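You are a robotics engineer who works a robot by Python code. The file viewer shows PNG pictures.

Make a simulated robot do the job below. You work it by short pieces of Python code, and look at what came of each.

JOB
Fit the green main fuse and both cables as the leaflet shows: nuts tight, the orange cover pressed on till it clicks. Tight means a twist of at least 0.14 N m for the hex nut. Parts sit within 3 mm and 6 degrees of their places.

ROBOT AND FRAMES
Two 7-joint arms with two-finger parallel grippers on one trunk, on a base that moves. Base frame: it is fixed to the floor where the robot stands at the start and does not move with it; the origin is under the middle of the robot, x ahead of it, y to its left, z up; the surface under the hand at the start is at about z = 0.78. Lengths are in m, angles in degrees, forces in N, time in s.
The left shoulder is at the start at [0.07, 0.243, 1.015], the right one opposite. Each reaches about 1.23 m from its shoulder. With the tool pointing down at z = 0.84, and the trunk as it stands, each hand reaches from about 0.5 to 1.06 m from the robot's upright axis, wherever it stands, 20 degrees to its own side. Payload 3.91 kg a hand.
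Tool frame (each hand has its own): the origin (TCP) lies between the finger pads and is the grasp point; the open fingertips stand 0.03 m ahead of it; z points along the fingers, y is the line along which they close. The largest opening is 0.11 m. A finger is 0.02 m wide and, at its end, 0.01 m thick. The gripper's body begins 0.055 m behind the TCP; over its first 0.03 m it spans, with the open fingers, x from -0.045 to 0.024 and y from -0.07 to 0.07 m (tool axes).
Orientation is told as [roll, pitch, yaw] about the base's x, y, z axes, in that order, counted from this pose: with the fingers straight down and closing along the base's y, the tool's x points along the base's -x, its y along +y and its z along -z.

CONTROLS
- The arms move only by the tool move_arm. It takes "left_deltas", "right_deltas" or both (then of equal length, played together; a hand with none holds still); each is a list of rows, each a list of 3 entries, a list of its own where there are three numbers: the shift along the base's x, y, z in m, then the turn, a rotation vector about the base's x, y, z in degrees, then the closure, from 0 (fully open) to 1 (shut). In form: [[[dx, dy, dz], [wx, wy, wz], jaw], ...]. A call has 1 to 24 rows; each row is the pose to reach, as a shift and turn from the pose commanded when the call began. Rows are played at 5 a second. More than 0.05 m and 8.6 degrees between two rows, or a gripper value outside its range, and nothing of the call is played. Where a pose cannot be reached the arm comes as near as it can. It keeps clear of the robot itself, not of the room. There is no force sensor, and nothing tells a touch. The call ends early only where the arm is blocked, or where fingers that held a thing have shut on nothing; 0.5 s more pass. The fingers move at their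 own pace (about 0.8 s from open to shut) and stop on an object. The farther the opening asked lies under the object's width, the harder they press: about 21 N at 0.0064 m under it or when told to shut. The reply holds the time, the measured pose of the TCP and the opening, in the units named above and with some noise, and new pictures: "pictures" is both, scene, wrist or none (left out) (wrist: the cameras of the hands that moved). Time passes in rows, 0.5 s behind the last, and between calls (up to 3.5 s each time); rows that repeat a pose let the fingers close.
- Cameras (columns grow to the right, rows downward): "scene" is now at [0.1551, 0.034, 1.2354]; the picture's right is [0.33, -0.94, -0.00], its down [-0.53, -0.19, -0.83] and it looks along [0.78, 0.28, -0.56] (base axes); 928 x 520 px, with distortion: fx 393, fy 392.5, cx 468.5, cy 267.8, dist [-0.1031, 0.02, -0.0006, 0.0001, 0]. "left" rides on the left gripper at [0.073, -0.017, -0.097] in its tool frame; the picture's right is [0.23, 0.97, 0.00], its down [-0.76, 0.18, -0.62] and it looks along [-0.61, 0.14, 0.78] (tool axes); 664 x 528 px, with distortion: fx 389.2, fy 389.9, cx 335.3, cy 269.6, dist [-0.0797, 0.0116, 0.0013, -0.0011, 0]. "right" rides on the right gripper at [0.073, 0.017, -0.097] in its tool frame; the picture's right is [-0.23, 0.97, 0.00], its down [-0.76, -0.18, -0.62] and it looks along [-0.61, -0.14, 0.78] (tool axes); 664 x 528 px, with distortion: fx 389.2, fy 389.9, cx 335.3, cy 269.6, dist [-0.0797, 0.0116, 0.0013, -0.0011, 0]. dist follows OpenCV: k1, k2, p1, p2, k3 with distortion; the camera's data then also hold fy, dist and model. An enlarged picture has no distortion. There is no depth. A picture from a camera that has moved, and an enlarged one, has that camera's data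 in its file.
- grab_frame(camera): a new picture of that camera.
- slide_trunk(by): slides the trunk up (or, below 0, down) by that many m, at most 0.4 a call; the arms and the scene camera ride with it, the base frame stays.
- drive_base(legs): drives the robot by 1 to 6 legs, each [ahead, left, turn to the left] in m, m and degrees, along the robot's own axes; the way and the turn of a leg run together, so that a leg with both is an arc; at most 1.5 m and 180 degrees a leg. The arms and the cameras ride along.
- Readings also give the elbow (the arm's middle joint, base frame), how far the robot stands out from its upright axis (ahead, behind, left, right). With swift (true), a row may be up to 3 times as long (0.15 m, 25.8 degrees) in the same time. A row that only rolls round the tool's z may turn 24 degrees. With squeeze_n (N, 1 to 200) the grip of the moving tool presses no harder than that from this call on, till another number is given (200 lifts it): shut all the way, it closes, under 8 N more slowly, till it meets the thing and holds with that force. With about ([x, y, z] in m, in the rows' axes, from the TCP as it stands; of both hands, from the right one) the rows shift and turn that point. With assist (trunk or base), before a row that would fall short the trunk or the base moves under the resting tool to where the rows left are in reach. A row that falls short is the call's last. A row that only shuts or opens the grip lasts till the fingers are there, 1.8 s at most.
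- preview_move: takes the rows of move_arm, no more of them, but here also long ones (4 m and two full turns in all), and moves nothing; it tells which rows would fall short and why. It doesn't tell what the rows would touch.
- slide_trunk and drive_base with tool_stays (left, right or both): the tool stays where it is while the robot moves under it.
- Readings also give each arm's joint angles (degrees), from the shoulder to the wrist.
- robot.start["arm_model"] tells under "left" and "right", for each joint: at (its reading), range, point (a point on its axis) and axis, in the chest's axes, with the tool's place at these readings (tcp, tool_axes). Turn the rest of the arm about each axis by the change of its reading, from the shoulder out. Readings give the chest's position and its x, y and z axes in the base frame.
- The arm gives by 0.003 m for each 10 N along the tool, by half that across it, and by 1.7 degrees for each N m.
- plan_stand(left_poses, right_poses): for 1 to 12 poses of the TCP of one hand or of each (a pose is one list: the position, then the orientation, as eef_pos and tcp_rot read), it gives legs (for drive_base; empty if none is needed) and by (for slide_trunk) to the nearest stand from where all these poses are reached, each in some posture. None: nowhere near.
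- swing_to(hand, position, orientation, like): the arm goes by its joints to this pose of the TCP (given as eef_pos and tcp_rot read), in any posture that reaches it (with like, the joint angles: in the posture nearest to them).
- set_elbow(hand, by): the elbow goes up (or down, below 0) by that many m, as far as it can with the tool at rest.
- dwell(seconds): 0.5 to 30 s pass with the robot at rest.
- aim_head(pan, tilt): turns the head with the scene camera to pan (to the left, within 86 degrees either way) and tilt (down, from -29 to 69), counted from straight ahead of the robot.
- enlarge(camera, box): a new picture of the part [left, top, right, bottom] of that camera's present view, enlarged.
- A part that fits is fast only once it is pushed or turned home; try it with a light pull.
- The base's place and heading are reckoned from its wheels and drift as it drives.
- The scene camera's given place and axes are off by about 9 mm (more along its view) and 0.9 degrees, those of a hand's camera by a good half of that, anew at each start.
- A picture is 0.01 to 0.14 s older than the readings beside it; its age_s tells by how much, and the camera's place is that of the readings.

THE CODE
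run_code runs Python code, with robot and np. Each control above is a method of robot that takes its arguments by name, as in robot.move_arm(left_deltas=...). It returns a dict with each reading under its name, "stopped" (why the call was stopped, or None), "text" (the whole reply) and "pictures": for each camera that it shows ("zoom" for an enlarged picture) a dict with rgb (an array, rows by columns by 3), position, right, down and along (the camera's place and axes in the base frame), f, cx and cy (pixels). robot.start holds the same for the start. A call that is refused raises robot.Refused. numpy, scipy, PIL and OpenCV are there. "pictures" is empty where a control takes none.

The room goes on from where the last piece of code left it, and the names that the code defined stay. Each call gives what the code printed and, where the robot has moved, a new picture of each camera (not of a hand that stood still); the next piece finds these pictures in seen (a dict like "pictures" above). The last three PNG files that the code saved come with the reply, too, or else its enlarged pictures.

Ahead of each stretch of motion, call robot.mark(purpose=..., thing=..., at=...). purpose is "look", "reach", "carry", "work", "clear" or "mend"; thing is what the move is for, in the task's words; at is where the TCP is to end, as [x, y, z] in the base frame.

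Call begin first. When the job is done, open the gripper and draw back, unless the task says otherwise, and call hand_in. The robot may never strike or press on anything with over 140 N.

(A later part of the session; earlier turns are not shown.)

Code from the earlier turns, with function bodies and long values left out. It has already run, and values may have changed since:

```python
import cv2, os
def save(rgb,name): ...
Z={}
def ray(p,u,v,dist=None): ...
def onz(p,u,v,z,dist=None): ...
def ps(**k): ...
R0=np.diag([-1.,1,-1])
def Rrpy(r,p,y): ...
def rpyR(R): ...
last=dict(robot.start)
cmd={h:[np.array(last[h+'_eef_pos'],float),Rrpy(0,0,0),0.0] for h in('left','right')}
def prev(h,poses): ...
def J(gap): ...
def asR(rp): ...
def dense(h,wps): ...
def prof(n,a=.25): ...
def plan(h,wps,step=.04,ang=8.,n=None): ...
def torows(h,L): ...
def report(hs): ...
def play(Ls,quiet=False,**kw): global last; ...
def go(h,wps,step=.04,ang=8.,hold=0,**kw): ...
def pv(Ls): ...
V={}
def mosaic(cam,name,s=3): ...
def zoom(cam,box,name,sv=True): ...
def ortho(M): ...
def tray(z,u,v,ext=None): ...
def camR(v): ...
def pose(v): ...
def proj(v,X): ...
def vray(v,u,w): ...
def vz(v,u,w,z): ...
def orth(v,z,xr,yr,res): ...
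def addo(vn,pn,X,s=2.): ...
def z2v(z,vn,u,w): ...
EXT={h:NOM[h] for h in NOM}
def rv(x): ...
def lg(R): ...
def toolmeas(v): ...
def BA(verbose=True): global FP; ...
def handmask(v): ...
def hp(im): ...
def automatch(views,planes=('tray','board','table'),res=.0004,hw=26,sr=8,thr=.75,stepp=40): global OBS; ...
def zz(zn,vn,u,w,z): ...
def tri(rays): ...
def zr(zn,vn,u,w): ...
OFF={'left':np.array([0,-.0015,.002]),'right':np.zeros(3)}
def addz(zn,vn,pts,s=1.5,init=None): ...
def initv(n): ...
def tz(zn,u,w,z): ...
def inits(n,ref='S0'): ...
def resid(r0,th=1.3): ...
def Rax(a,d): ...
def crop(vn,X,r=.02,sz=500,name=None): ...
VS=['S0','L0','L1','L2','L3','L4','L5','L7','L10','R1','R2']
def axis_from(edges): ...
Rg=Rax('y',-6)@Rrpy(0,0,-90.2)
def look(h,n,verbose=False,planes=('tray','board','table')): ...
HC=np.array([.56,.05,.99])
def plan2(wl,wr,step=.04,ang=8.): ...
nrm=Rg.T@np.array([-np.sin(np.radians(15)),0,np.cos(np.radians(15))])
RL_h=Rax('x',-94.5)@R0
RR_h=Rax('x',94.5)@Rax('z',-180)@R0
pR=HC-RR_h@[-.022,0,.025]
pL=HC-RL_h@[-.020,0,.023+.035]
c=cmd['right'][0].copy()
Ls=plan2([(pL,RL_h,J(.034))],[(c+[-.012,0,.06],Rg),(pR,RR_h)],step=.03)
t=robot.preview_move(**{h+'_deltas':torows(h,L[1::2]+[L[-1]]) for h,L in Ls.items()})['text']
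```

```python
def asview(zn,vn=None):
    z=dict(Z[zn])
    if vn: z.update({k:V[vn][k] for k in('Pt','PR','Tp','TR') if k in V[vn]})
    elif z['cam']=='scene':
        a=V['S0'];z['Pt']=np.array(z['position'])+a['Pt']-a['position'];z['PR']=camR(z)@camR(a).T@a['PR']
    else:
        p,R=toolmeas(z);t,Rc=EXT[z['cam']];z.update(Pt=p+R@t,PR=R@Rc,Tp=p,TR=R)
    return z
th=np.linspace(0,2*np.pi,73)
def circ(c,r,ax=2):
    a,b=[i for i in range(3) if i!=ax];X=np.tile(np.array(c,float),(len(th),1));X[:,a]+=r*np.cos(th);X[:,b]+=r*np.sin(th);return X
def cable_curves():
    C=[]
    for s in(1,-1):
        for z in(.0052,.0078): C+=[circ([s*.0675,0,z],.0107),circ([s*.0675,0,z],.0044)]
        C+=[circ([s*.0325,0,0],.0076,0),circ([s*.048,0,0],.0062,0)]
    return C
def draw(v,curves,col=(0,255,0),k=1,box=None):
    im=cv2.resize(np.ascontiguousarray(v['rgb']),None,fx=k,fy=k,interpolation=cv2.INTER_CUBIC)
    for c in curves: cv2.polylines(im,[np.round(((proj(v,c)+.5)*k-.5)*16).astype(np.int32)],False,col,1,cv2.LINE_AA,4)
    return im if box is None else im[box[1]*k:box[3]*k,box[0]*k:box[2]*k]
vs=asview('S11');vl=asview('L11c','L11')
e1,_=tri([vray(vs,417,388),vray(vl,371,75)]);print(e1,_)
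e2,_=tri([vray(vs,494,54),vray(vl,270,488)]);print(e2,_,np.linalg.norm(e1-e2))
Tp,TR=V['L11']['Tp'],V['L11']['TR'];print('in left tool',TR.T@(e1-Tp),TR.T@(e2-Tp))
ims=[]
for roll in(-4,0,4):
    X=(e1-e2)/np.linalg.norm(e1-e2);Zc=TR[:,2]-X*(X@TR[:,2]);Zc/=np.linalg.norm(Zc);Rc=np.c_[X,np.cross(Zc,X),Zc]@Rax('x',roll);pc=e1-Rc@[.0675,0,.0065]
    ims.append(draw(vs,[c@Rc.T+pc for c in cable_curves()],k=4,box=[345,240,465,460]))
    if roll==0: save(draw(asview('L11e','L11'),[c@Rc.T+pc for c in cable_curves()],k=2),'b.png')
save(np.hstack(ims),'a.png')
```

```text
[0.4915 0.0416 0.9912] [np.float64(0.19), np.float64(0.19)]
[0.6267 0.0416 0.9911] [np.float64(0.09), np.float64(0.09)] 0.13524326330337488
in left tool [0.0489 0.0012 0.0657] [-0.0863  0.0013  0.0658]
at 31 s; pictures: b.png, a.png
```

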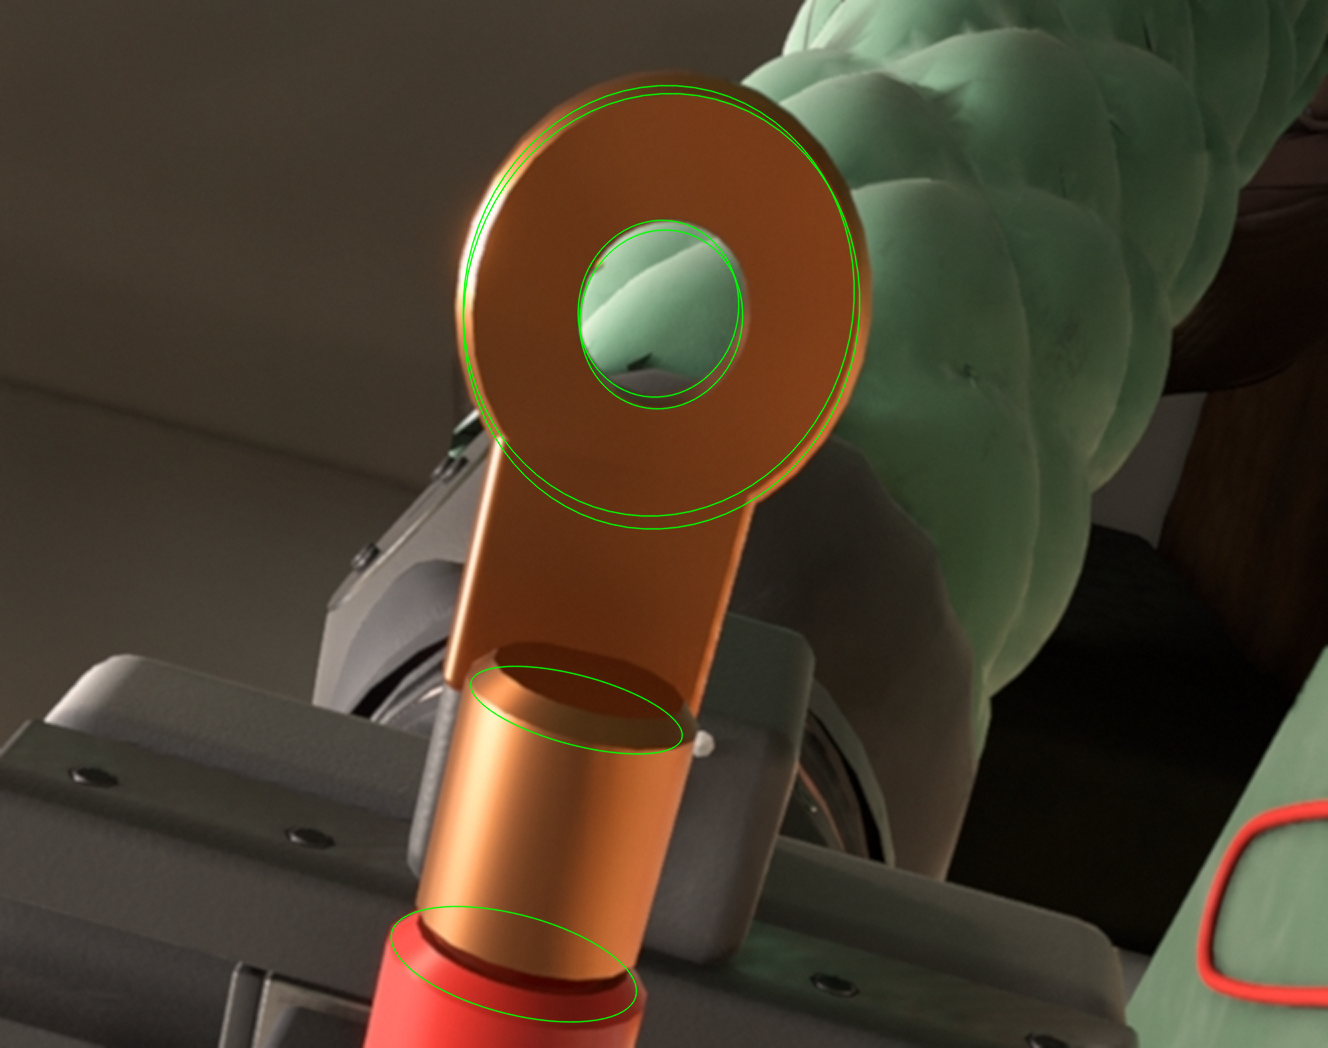

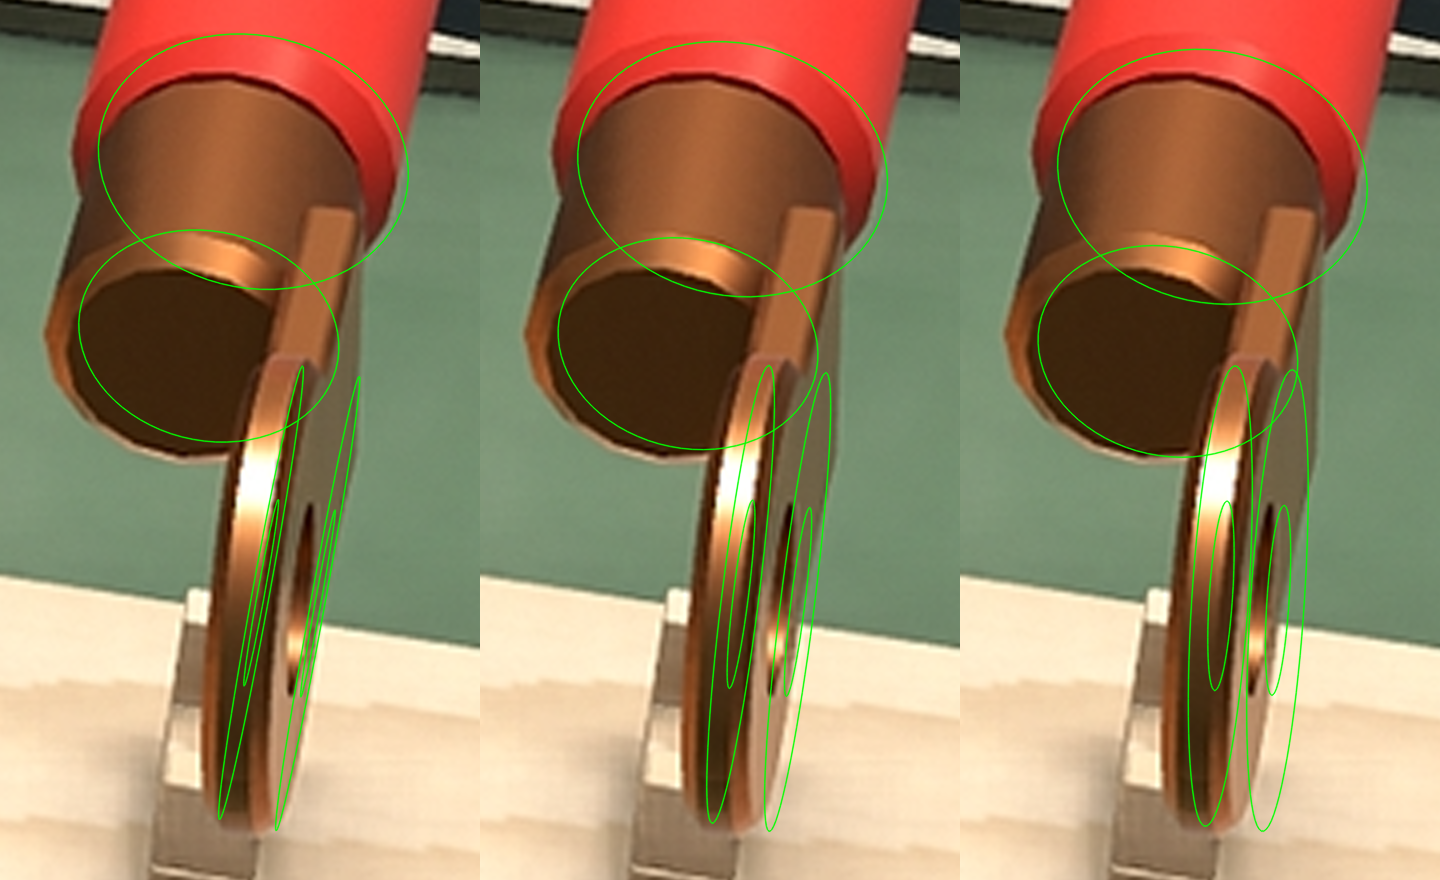

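```python
Rl=cmd['left'][1]@Rax('x',1.3);axp=cmd['left'][0]+cmd['left'][1]@[.0005,.0015,.058]
pl=axp-Rl@[0,0,.0225]
L=plan('left',[(pl,Rl,J(.028))],step=.016);pv({'left':L})
prev('left',[(pl,Rl),(pl+[0,.06,0],Rl),([.605,.41,.9],[0,0,95.3]),([.605,.41,.855],[0,0,95.3])]);
robot.mark(purpose='reach',thing='cable (taken from the right hand)',at=list(pl))
r=play({'left':L},pictures='none')
zoom('left',[255,35,425,335],'L12c');zoom('scene',[500,225,640,320],'S12')
```

```text
3 rows: every row is in reach
every row is in reach
left t 31.8 pos [0.5386 0.0708 0.9883] rot [-95.7, -0.1, -0.1] gap 0.0292 err mm [-0.9 -1.5  2.1] deg [ 0.1 -0.1 -0.1] q [53.9, 60.4, -54.5, 135.7, 150.5, -22.8, 22.7] chest z 1.0138
at 32 s; pictures: scene, left, L12c.png, S12.png
```

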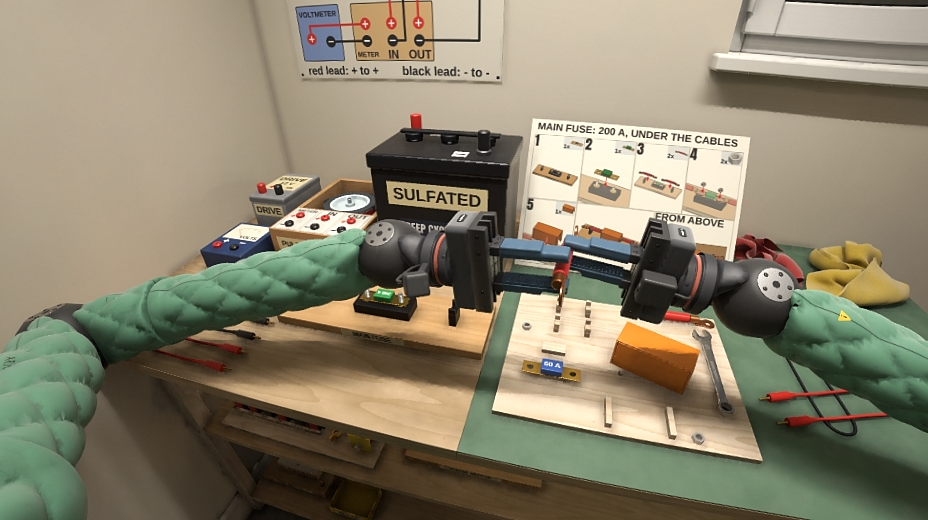

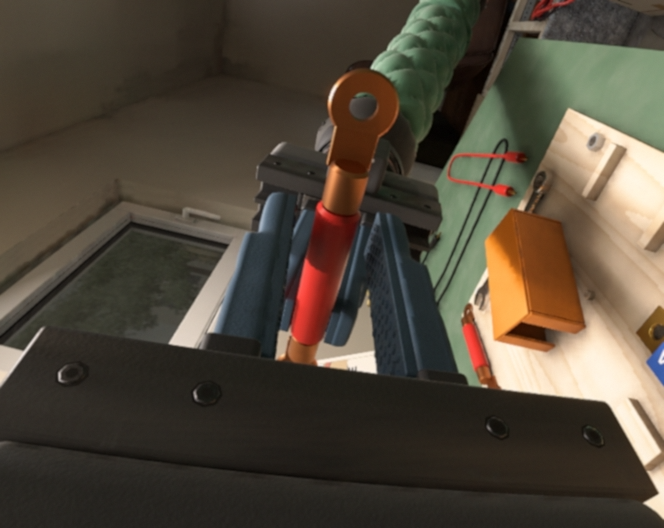

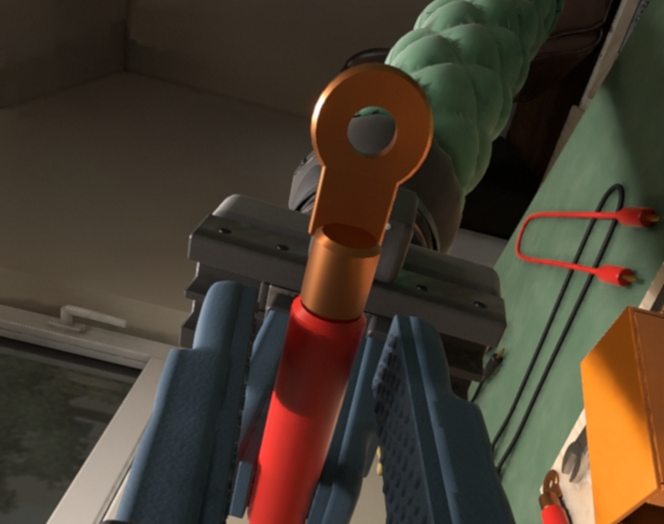

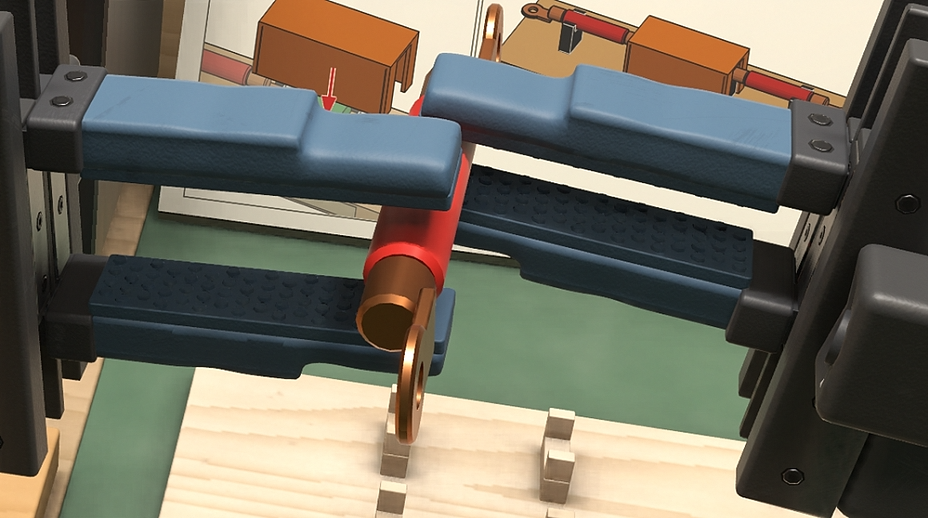

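```python
print(tz('L12c',372,131,.029))
r=go('left',[(cmd['left'][0],None,1.)],pictures='none')
if .013<last['left_finger_gap']<.017:
    robot.mark(purpose='clear',thing='cable (right hand lets go)',at=list(cmd['right'][0]+[0,-.04,0]))
    r=go('right',[(cmd['right'][0],None,J(.034))],pictures='none')
zoom('left',[255,35,425,335],'L13c');zoom('scene',[500,225,640,320],'S13')
# rests
save(np.vstack([np.hstack([crop(n,X,.03,450,'r'+k+n)['rgb'] for n in ns]) for k,X,ns in(('L',[.601,.452,.825],('S0','L1')),('R',[.623,.21,.825],('S0','L1')))]),'a.png')
```

```text
[ 0.0467 -0.0001  0.029 ]
rows 1
left t 32.7 pos [0.5387 0.0711 0.9882] rot [-95.9, -0.1, -0.1] gap 0.0152 err mm [-0.8 -1.2  2. ] deg [-0.1 -0.1 -0.1] q [53.7, 60.4, -54.3, 135.7, 150.7, -22.8, 22.6] chest z 1.0138
rows 1
right t 33.2 pos [0.5806 0.0239 0.9886] rot [-94.4, 0.2, 179.9] gap 0.0338 err mm [-1.4 -1.2  0.6] deg [-0.1 -0.2 -0.1] q [65.7, 49.3, -66.8, 129.9, -40.9, 16.0, 33.1] chest z 1.0138
at 33 s; pictures: scene, right, left, L13c.png, S13.png, a.png
```

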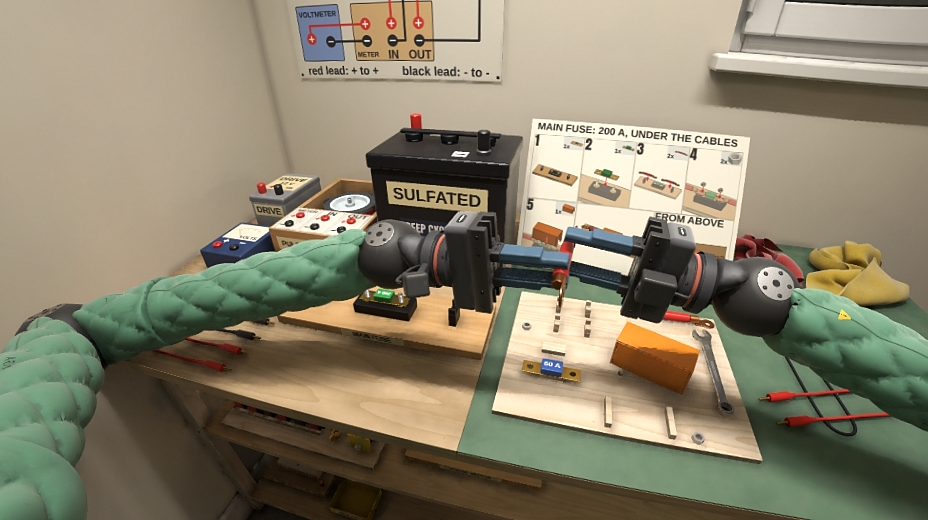

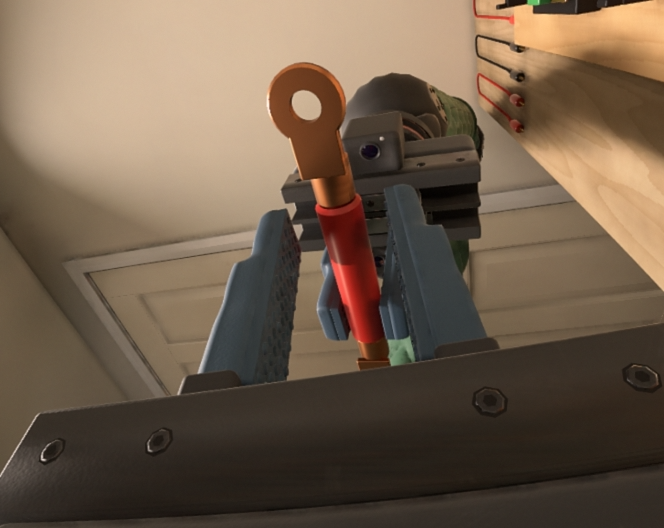

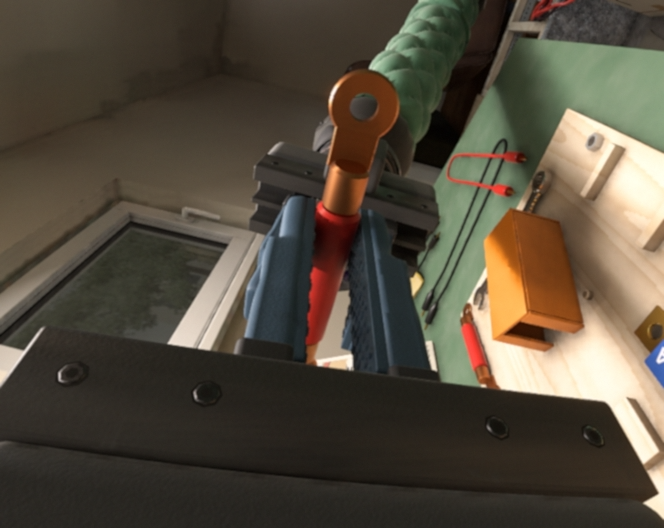

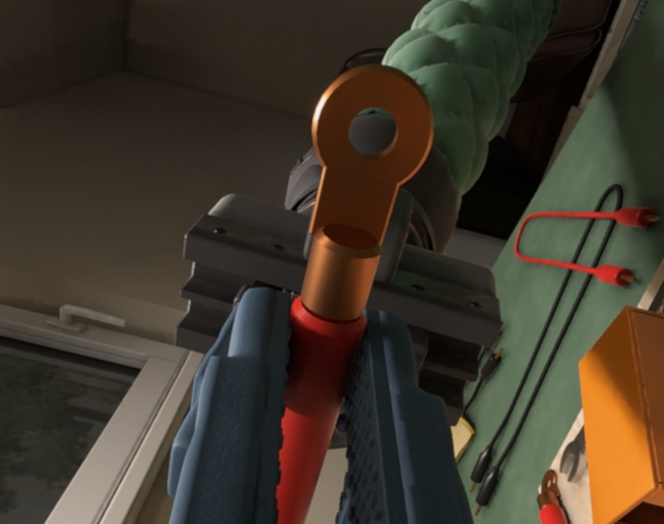

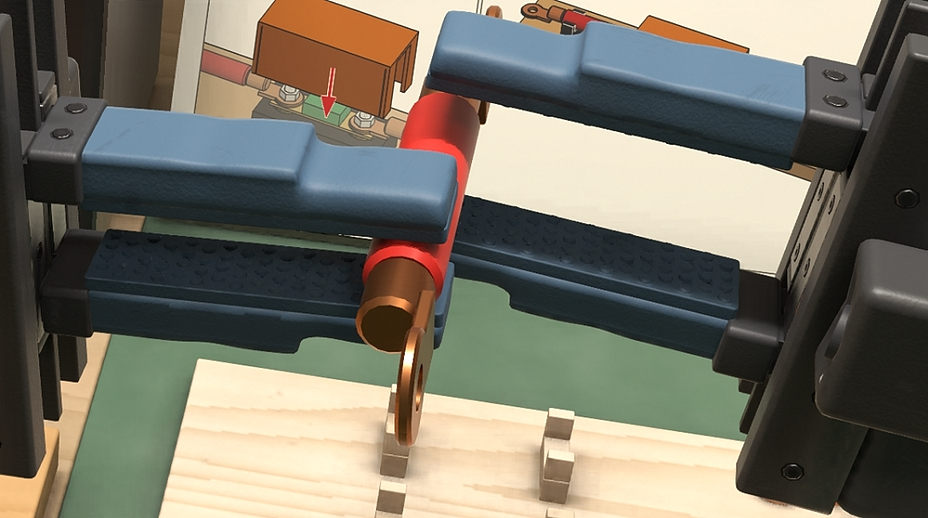

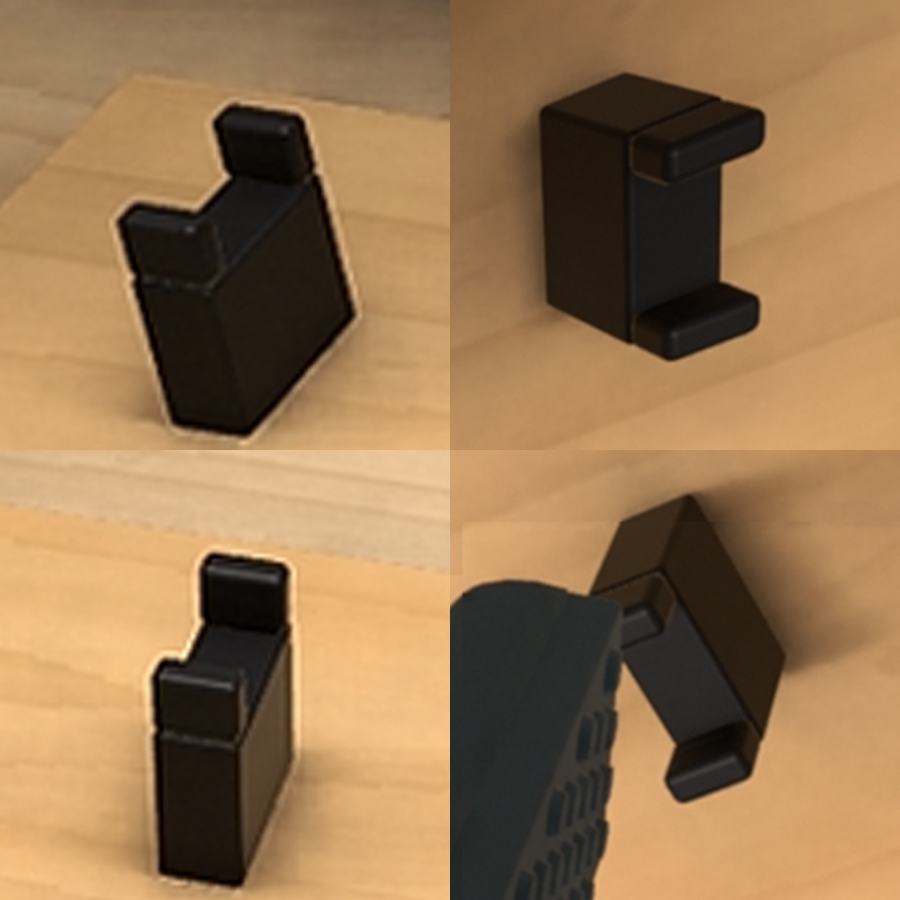

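```python
a=tri([zr('rLS0','S0',165,214),zr('rLL1','L1',268,143)]);b=tri([zr('rLS0','S0',261,114),zr('rLL1','L1',264,325)]);fl=tri([zr('rLS0','S0',218,288),zr('rLL1','L1',180,133)]);print(a,b,fl)
a2=tri([zr('rRS0','S0',247,112),zr('rRL1','L1',258,326)]);print(a2)
restL=(a[0]+b[0])/2;restR=a2[0]-(b[0]-a[0])/2
sL=np.array([.6096,.3617,.841]);sR=np.array([.6151,.3008,.841])
print(restL,restR,np.degrees(np.arctan2(*(restL-sL)[[1,0]])),np.degrees(np.arctan2(*(sR-restR)[[1,0]])))
Rt=Rrpy(0,0,95.1);eyeT=np.array([.0467,0,.0303]);OFF['left']=np.array([-.0003,-.0005,.001]);OFF['right']=np.array([-.002,-.001,.001])
pt=sL+[0,0,.008]-Rt@eyeT-OFF['left']
pg=np.array([.7511,-.1126,.8203])
cl=cmd['left'][0].copy();cr=cmd['right'][0].copy()
Ls=plan2([(cl+[0,.03,0],None),(pt+[-.003,-.012,.035],Rt),(pt,Rt)],[(cr+[0,-.03,0],None),(pg+[-.008,.005,.09],[0,0,-84.4],J(.034)),(pg+[0,0,.04]-OFF['right'],[0,0,-84.4])],step=.035)
t=robot.preview_move(**{h+'_deltas':torows(h,L[1::2]+[L[-1]]) for h,L in Ls.items()})['text'];print(t,len(Ls['left']))
if t.startswith('every'):
    robot.mark(purpose='carry',thing='cable onto the left stud',at=list(pt-[0,0,.026]))
    r=play(Ls,pictures='none')
    zoom('left',[300,50,430,190],'L14c');zoom('scene',[280,245,420,330],'S14');zoom('right',[220,40,480,300],'R6c')
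```

```text
(array([0.5892, 0.4503, 0.8356]), [np.float64(0.4), np.float64(0.4)]) (array([0.6117, 0.4519, 0.836 ]), [np.float64(0.45), np.float64(0.45)]) (array([0.5879, 0.4442, 0.8259]), [np.float64(0.83), np.float64(0.83)])
(array([0.6341, 0.2112, 0.835 ]), [np.float64(0.57), np.float64(0.57)])
[0.6005 0.4511 0.8358] [0.6229 0.2104 0.8348] 95.84027471012271 94.93708389080031
every row is in reach 23
STOPPED stopped in row 8 (left hand): the arm was blocked; the commanded pose is now the measured one clock: 35.1
left_eef_pos: [0.5401, 0.1536, 0.9858]
left_tcp_rot: [-82.1, 11.9, 13.4]
left_finger_gap: 0.0152
left_joint angles: [58.1, 74.4, -55.0, 139.0, 133.0, -23.0, 56.4]
left_elbow: [0.2309, 0.7534, 0.9405]
right_eef_pos: [0.5911, -0.0362, 0.987]
right_tcp_rot: [-80.7, 12.3, -165.5]
right_finger_gap: 0.0338
right_joint angles: [66.4, 51.9, -61.0, 123.9, -40.2, 43.1, 22.9]
right_elbow: [0.4074, -0.6488, 0.8867]
left joints allow a turn about the tool's z of: [250.0, -140.0]
right joints allow a turn about the tool's z of: [220.0, -220.0]
trunk travel left (down, up): [-0.46, 0.48]
robot x, y, heading: [-0.0026, 0.0015, -0.1]
stands out: [0.715, 0.27, 0.843, 0.74]
chest position: [0.0071, -0.0003, 1.0133]
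chest axes: [[1.0, 0.0006, -0.007], [-0.0006, 1.0, 0.0003], [0.007, -0.0003, 1.0]]
head pan, tilt: [19.4, 33.8]
stopped in row 8 (left hand): the arm was blocked; the commanded pose is now the measured one
left t 35.1 pos [0.5401 0.1536 0.9858] rot [-82.1, 11.9, 13.4] gap 0.0152 err mm [ -65.6 -255.1  107.5] deg [-58.8 -64.  -58. ] q [58.1, 74.4, -55.0, 139.0, 133.0, -23.0, 56.4] chest z 1.0133
right t 35.1 pos [ 0.5911 -0.0362  0.987 ] rot [-80.7, 12.3, -165.5] gap 0.0338 err mm [-162.    75.4  127.7] deg [ 57.4  63.3 -57.9] q [66.4, 51.9, -61.0, 123.9, -40.2, 43.1, 22.9] chest z 1.0133
at 35 s; pictures: scene, right, left, L14c.png, S14.png, R6c.png
```

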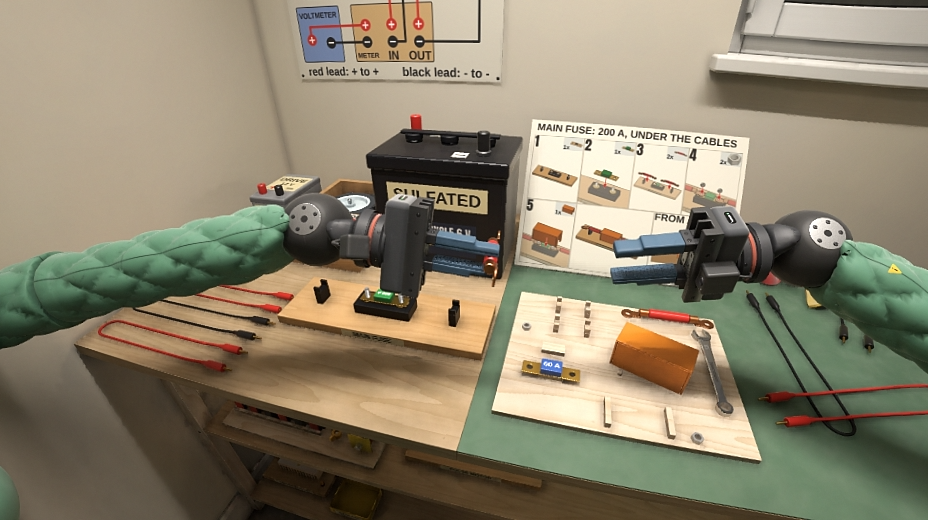

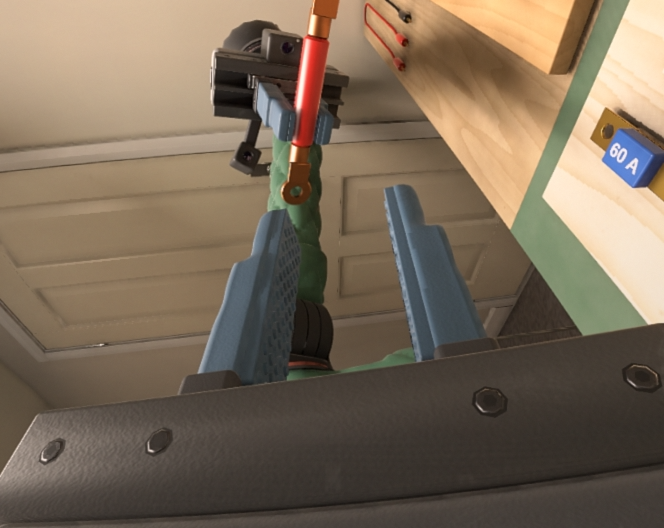

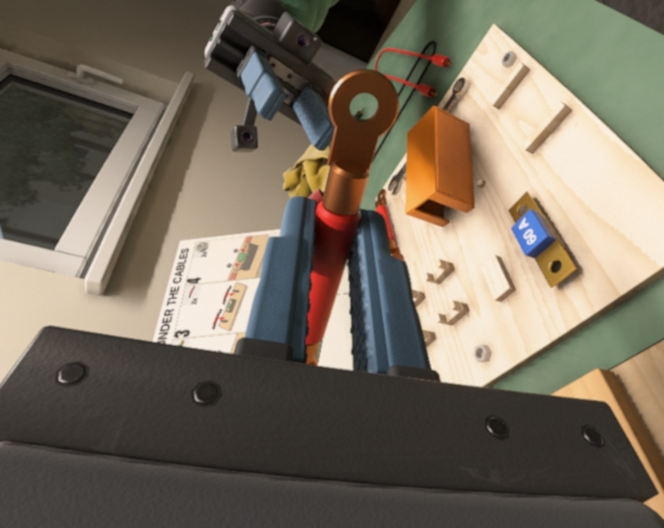

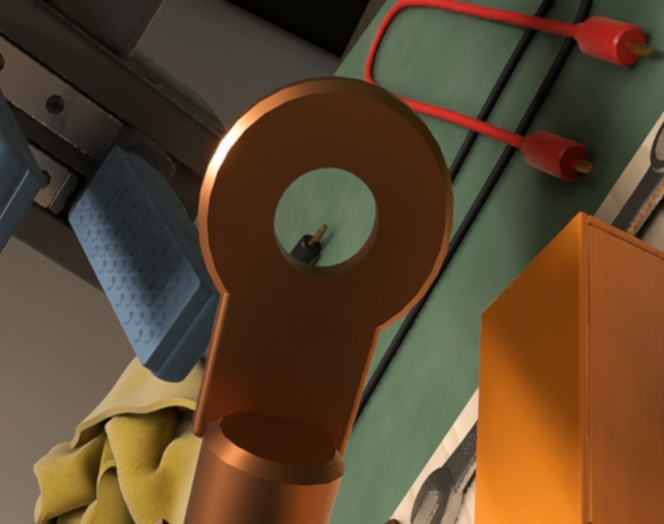

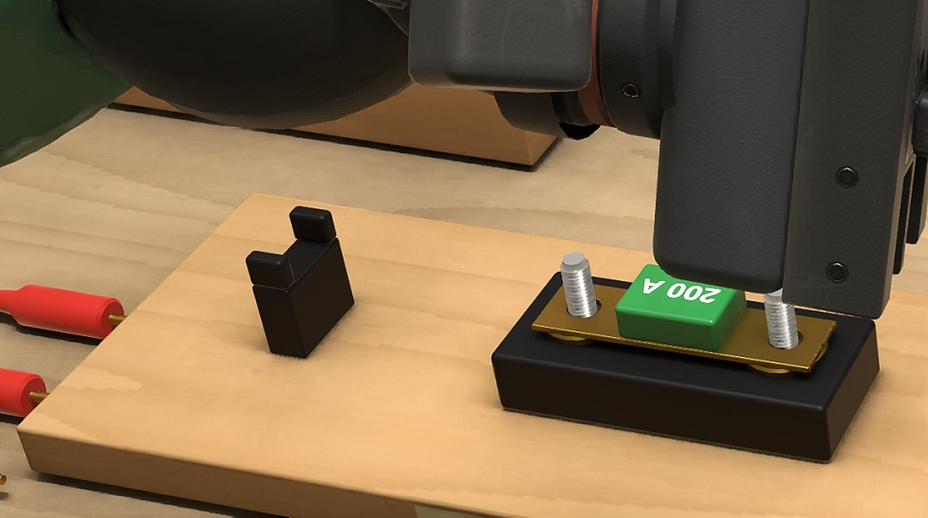

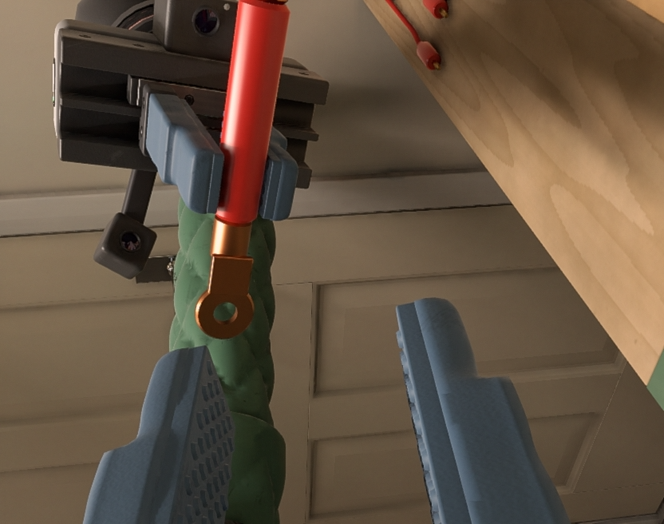

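```python
for h in('left','right'):
    z=zoom(h,[0,0,664,528],'tmp'+h,False);p,R=toolmeas(z);cmd[h][0]=p;cmd[h][1]=R;print(h,p,rpyR(R))
cmd['right'][2]=J(.034)
for i in range(9): print(i+1,Ls['left'][i][0],rpyR(Ls['left'][i][1]))
mosaic('right','R7');initv('R7');save(V['R7']['rgb'][::2,::2],'a.png')
im=V['S0']['rgb'][:,:1500].astype(float);save(np.clip(255*(im/255)**.6,0,255)[::2,::2],'b.png')
save(orth(V['S0'],.78,(.2,1.3),(.4,1.1),.001),'c.png')
```

```text
left [0.5407 0.1527 0.9859] [-82.1078  11.9259  13.4109]
right [ 0.5912 -0.0359  0.988 ] [ -80.6898   12.3075 -165.4138]
1 [0.5395 0.0792 0.9862] [-95.8   0.    0. ]
2 [0.5395 0.0919 0.9862] [-95.8   0.    0. ]
3 [0.5395 0.1065 0.9862] [-94.7381   1.1398   1.0492]
4 [0.54   0.1197 0.9859] [-91.4557   4.4057   4.2952]
5 [0.5414 0.1368 0.9852] [-87.1122   8.175    8.5962]
6 [0.5438 0.1566 0.9838] [-81.9234  11.9424  13.7406]
7 [0.547  0.1771 0.9818] [-76.3271  15.2182  19.2945]
8 [0.5508 0.198  0.9793] [-70.3375  17.9323  25.2434]
9 [0.5552 0.2191 0.9763] [-63.9953  20.0178  31.5462]
at 35 s; pictures: a.png, b.png, c.png
```

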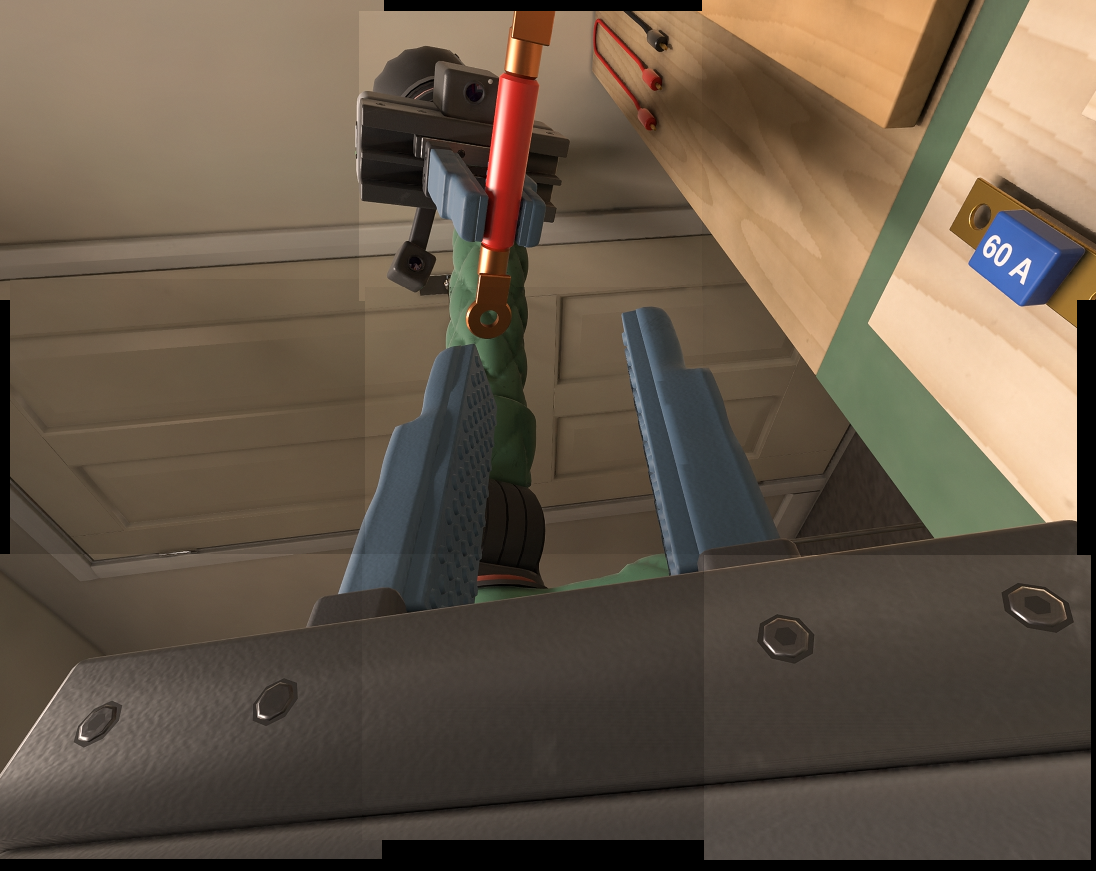

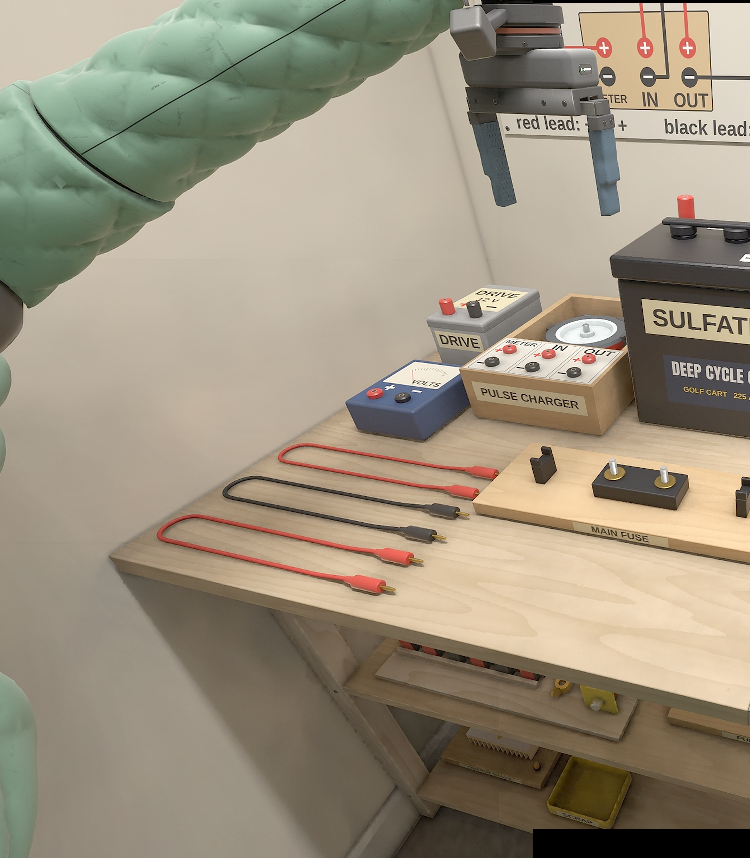

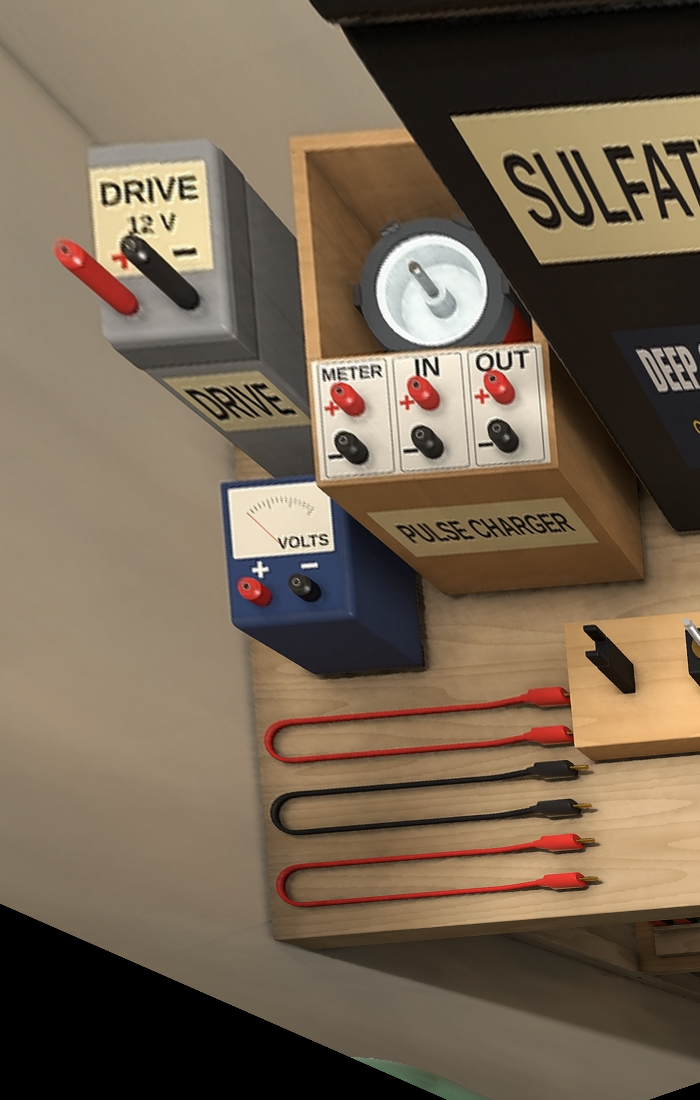

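```python
print([vz(V['R7'],2*u,2*w,0) for u,w in[(855,432),(800,535)]],[vz(V['S0'],2*u,2*w,0) for u,w in[(420,818),(385,856)]])
ims=[]
def box(xr,yr,z): return np.array([[xr[0],yr[0],z],[xr[1],yr[0],z],[xr[1],yr[1],z],[xr[0],yr[1],z],[xr[0],yr[0],z]])
for n in('L11','R1','R2','L5'):
    v=dict(V[n]);v['rgb']=np.clip(255*(v['rgb']/255.)**.65,0,255).astype(np.uint8);im=v['rgb'].copy()
    for c,col in((box((.25,.52),(-.7,-.88),.85),(255,0,0)),(box((.25,.52),(-.7,-.88),0),(255,255,0)),(circ([0,-.08,0.],.3),(0,255,255))):
        if (((c-v['Pt'])@v['PR'])[:,2]>.02).all(): cv2.polylines(im,[proj(v,c).astype(np.int32)],False,col,5)
    ims.append(cv2.resize(im,None,fx=.33,fy=.33,interpolation=cv2.INTER_AREA))
save(np.vstack([np.hstack(ims[:2]),np.hstack(ims[2:])]),'a.png')
```

```text
[array([-0.4987,  0.7441,  0.    ]), array([-0.9639,  0.6953,  0.    ])] [array([0.4409, 0.8191, 0.    ]), array([0.3716, 0.8303, 0.    ])]
at 35 s; pictures: a.png
```

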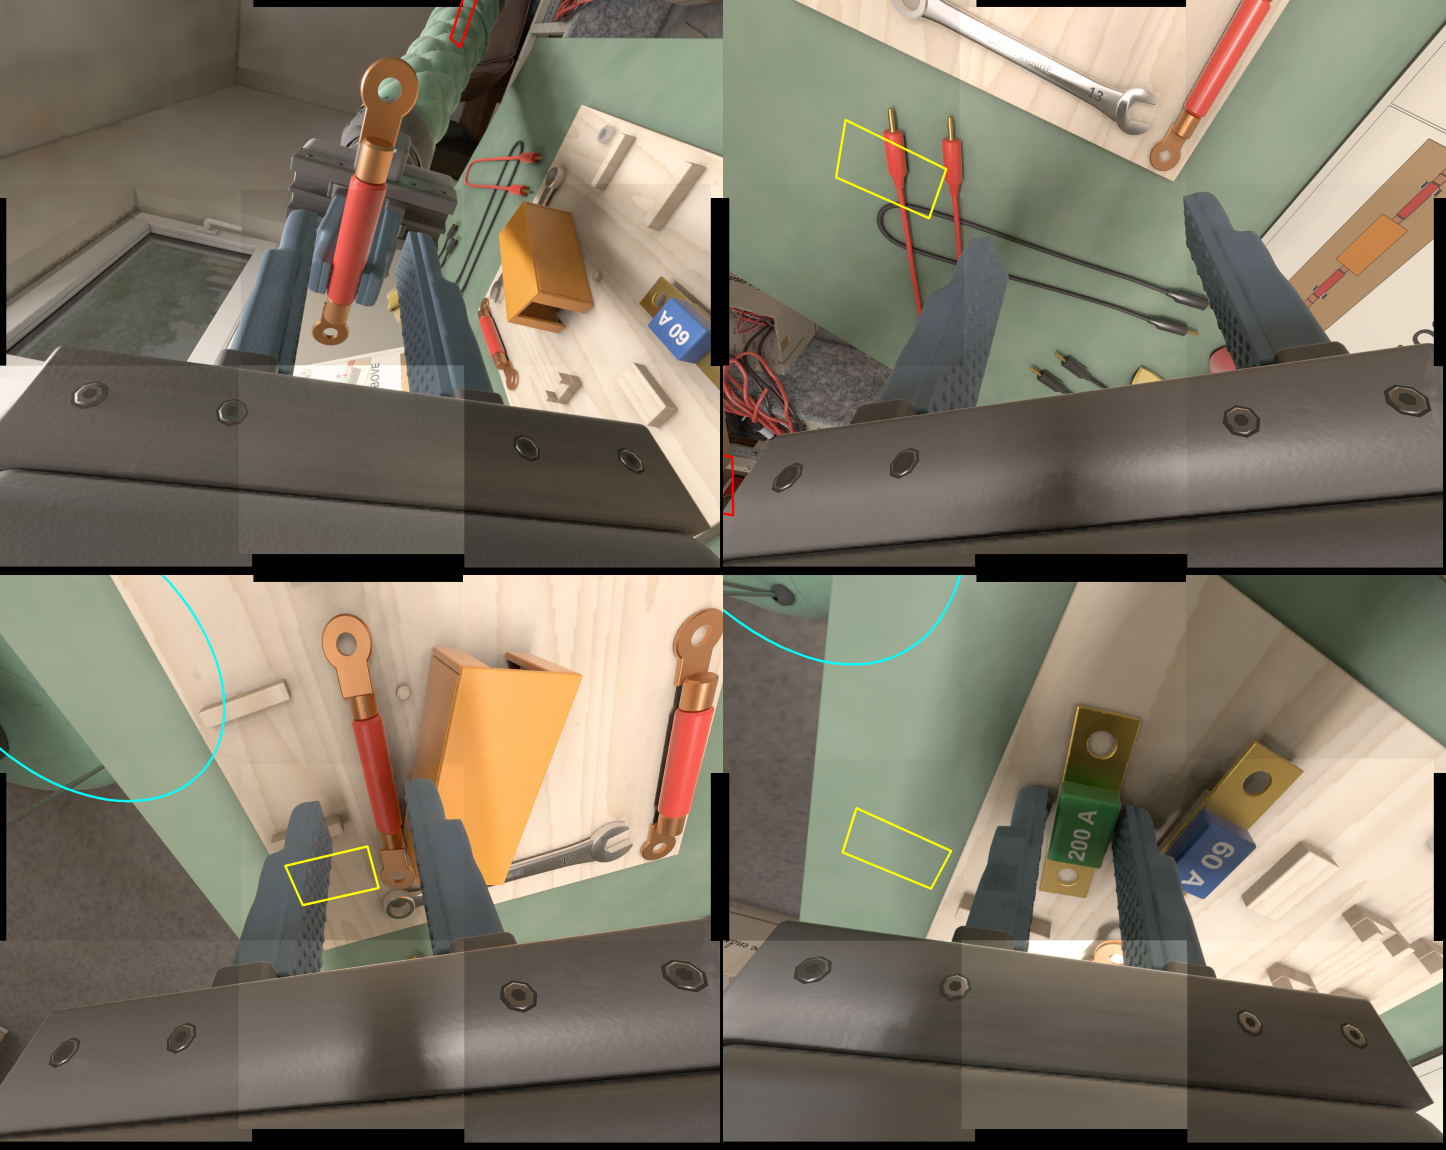

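```python
robot.mark(purpose='mend',thing='room for the left elbow beside the wall',at=list(cmd['left'][0]+[0,-.09,0]))
r=robot.drive_base(legs=[[0,-.09,0]]);last.update(r);print(r['text'])
def sync():
    for h in('left','right'):
        z=zoom(h,[0,0,664,528],'tmp'+h,False);p,R=toolmeas(z);print(h,p,rpyR(R),'was',cmd[h][0],rpyR(cmd[h][1]));cmd[h][0]=p;cmd[h][1]=R
sync()
mosaic('scene','S15');inits('S15')
save(np.vstack([orth(V[n],.79,(.46,.78),(-.25,.55),.0006) for n in('S7','S15')]),'a.png')
```

```text
clock: 36.9
left_eef_pos: [0.5425, 0.0644, 0.9843]
left_tcp_rot: [-82.2, 12.2, 13.3]
left_finger_gap: 0.0152
left_joint angles: [58.0, 74.2, -55.1, 138.8, 132.9, -23.1, 56.5]
left_elbow: [0.2268, 0.6664, 0.9405]
right_eef_pos: [0.5924, -0.1257, 0.9876]
right_tcp_rot: [-80.5, 12.1, -165.3]
right_finger_gap: 0.0338
right_joint angles: [66.6, 52.0, -61.1, 123.9, -40.4, 43.0, 23.3]
right_elbow: [0.4091, -0.7411, 0.8918]
trunk travel left (down, up): [-0.46, 0.48]
robot x, y, heading: [0.0002, -0.0852, 0.1]
stands out: [0.715, 0.27, 0.844, 0.739]
chest position: [0.0068, -0.0896, 1.0135]
chest axes: [[1.0, 0.0012, -0.0074], [-0.0012, 1.0, -0.0011], [0.0074, 0.0011, 1.0]]
head pan, tilt: [19.4, 33.8]
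left [0.5425 0.0637 0.9842] [-82.1651  12.1834  13.3516] was [0.5407 0.1527 0.9859] [-82.1078  11.9259  13.4109]
right [ 0.5919 -0.1245  0.987 ] [ -80.5311   12.0655 -165.331 ] was [ 0.5912 -0.0359  0.988 ] [ -80.6898   12.3075 -165.4138]
at 37 s; pictures: scene, right, left, a.png
```

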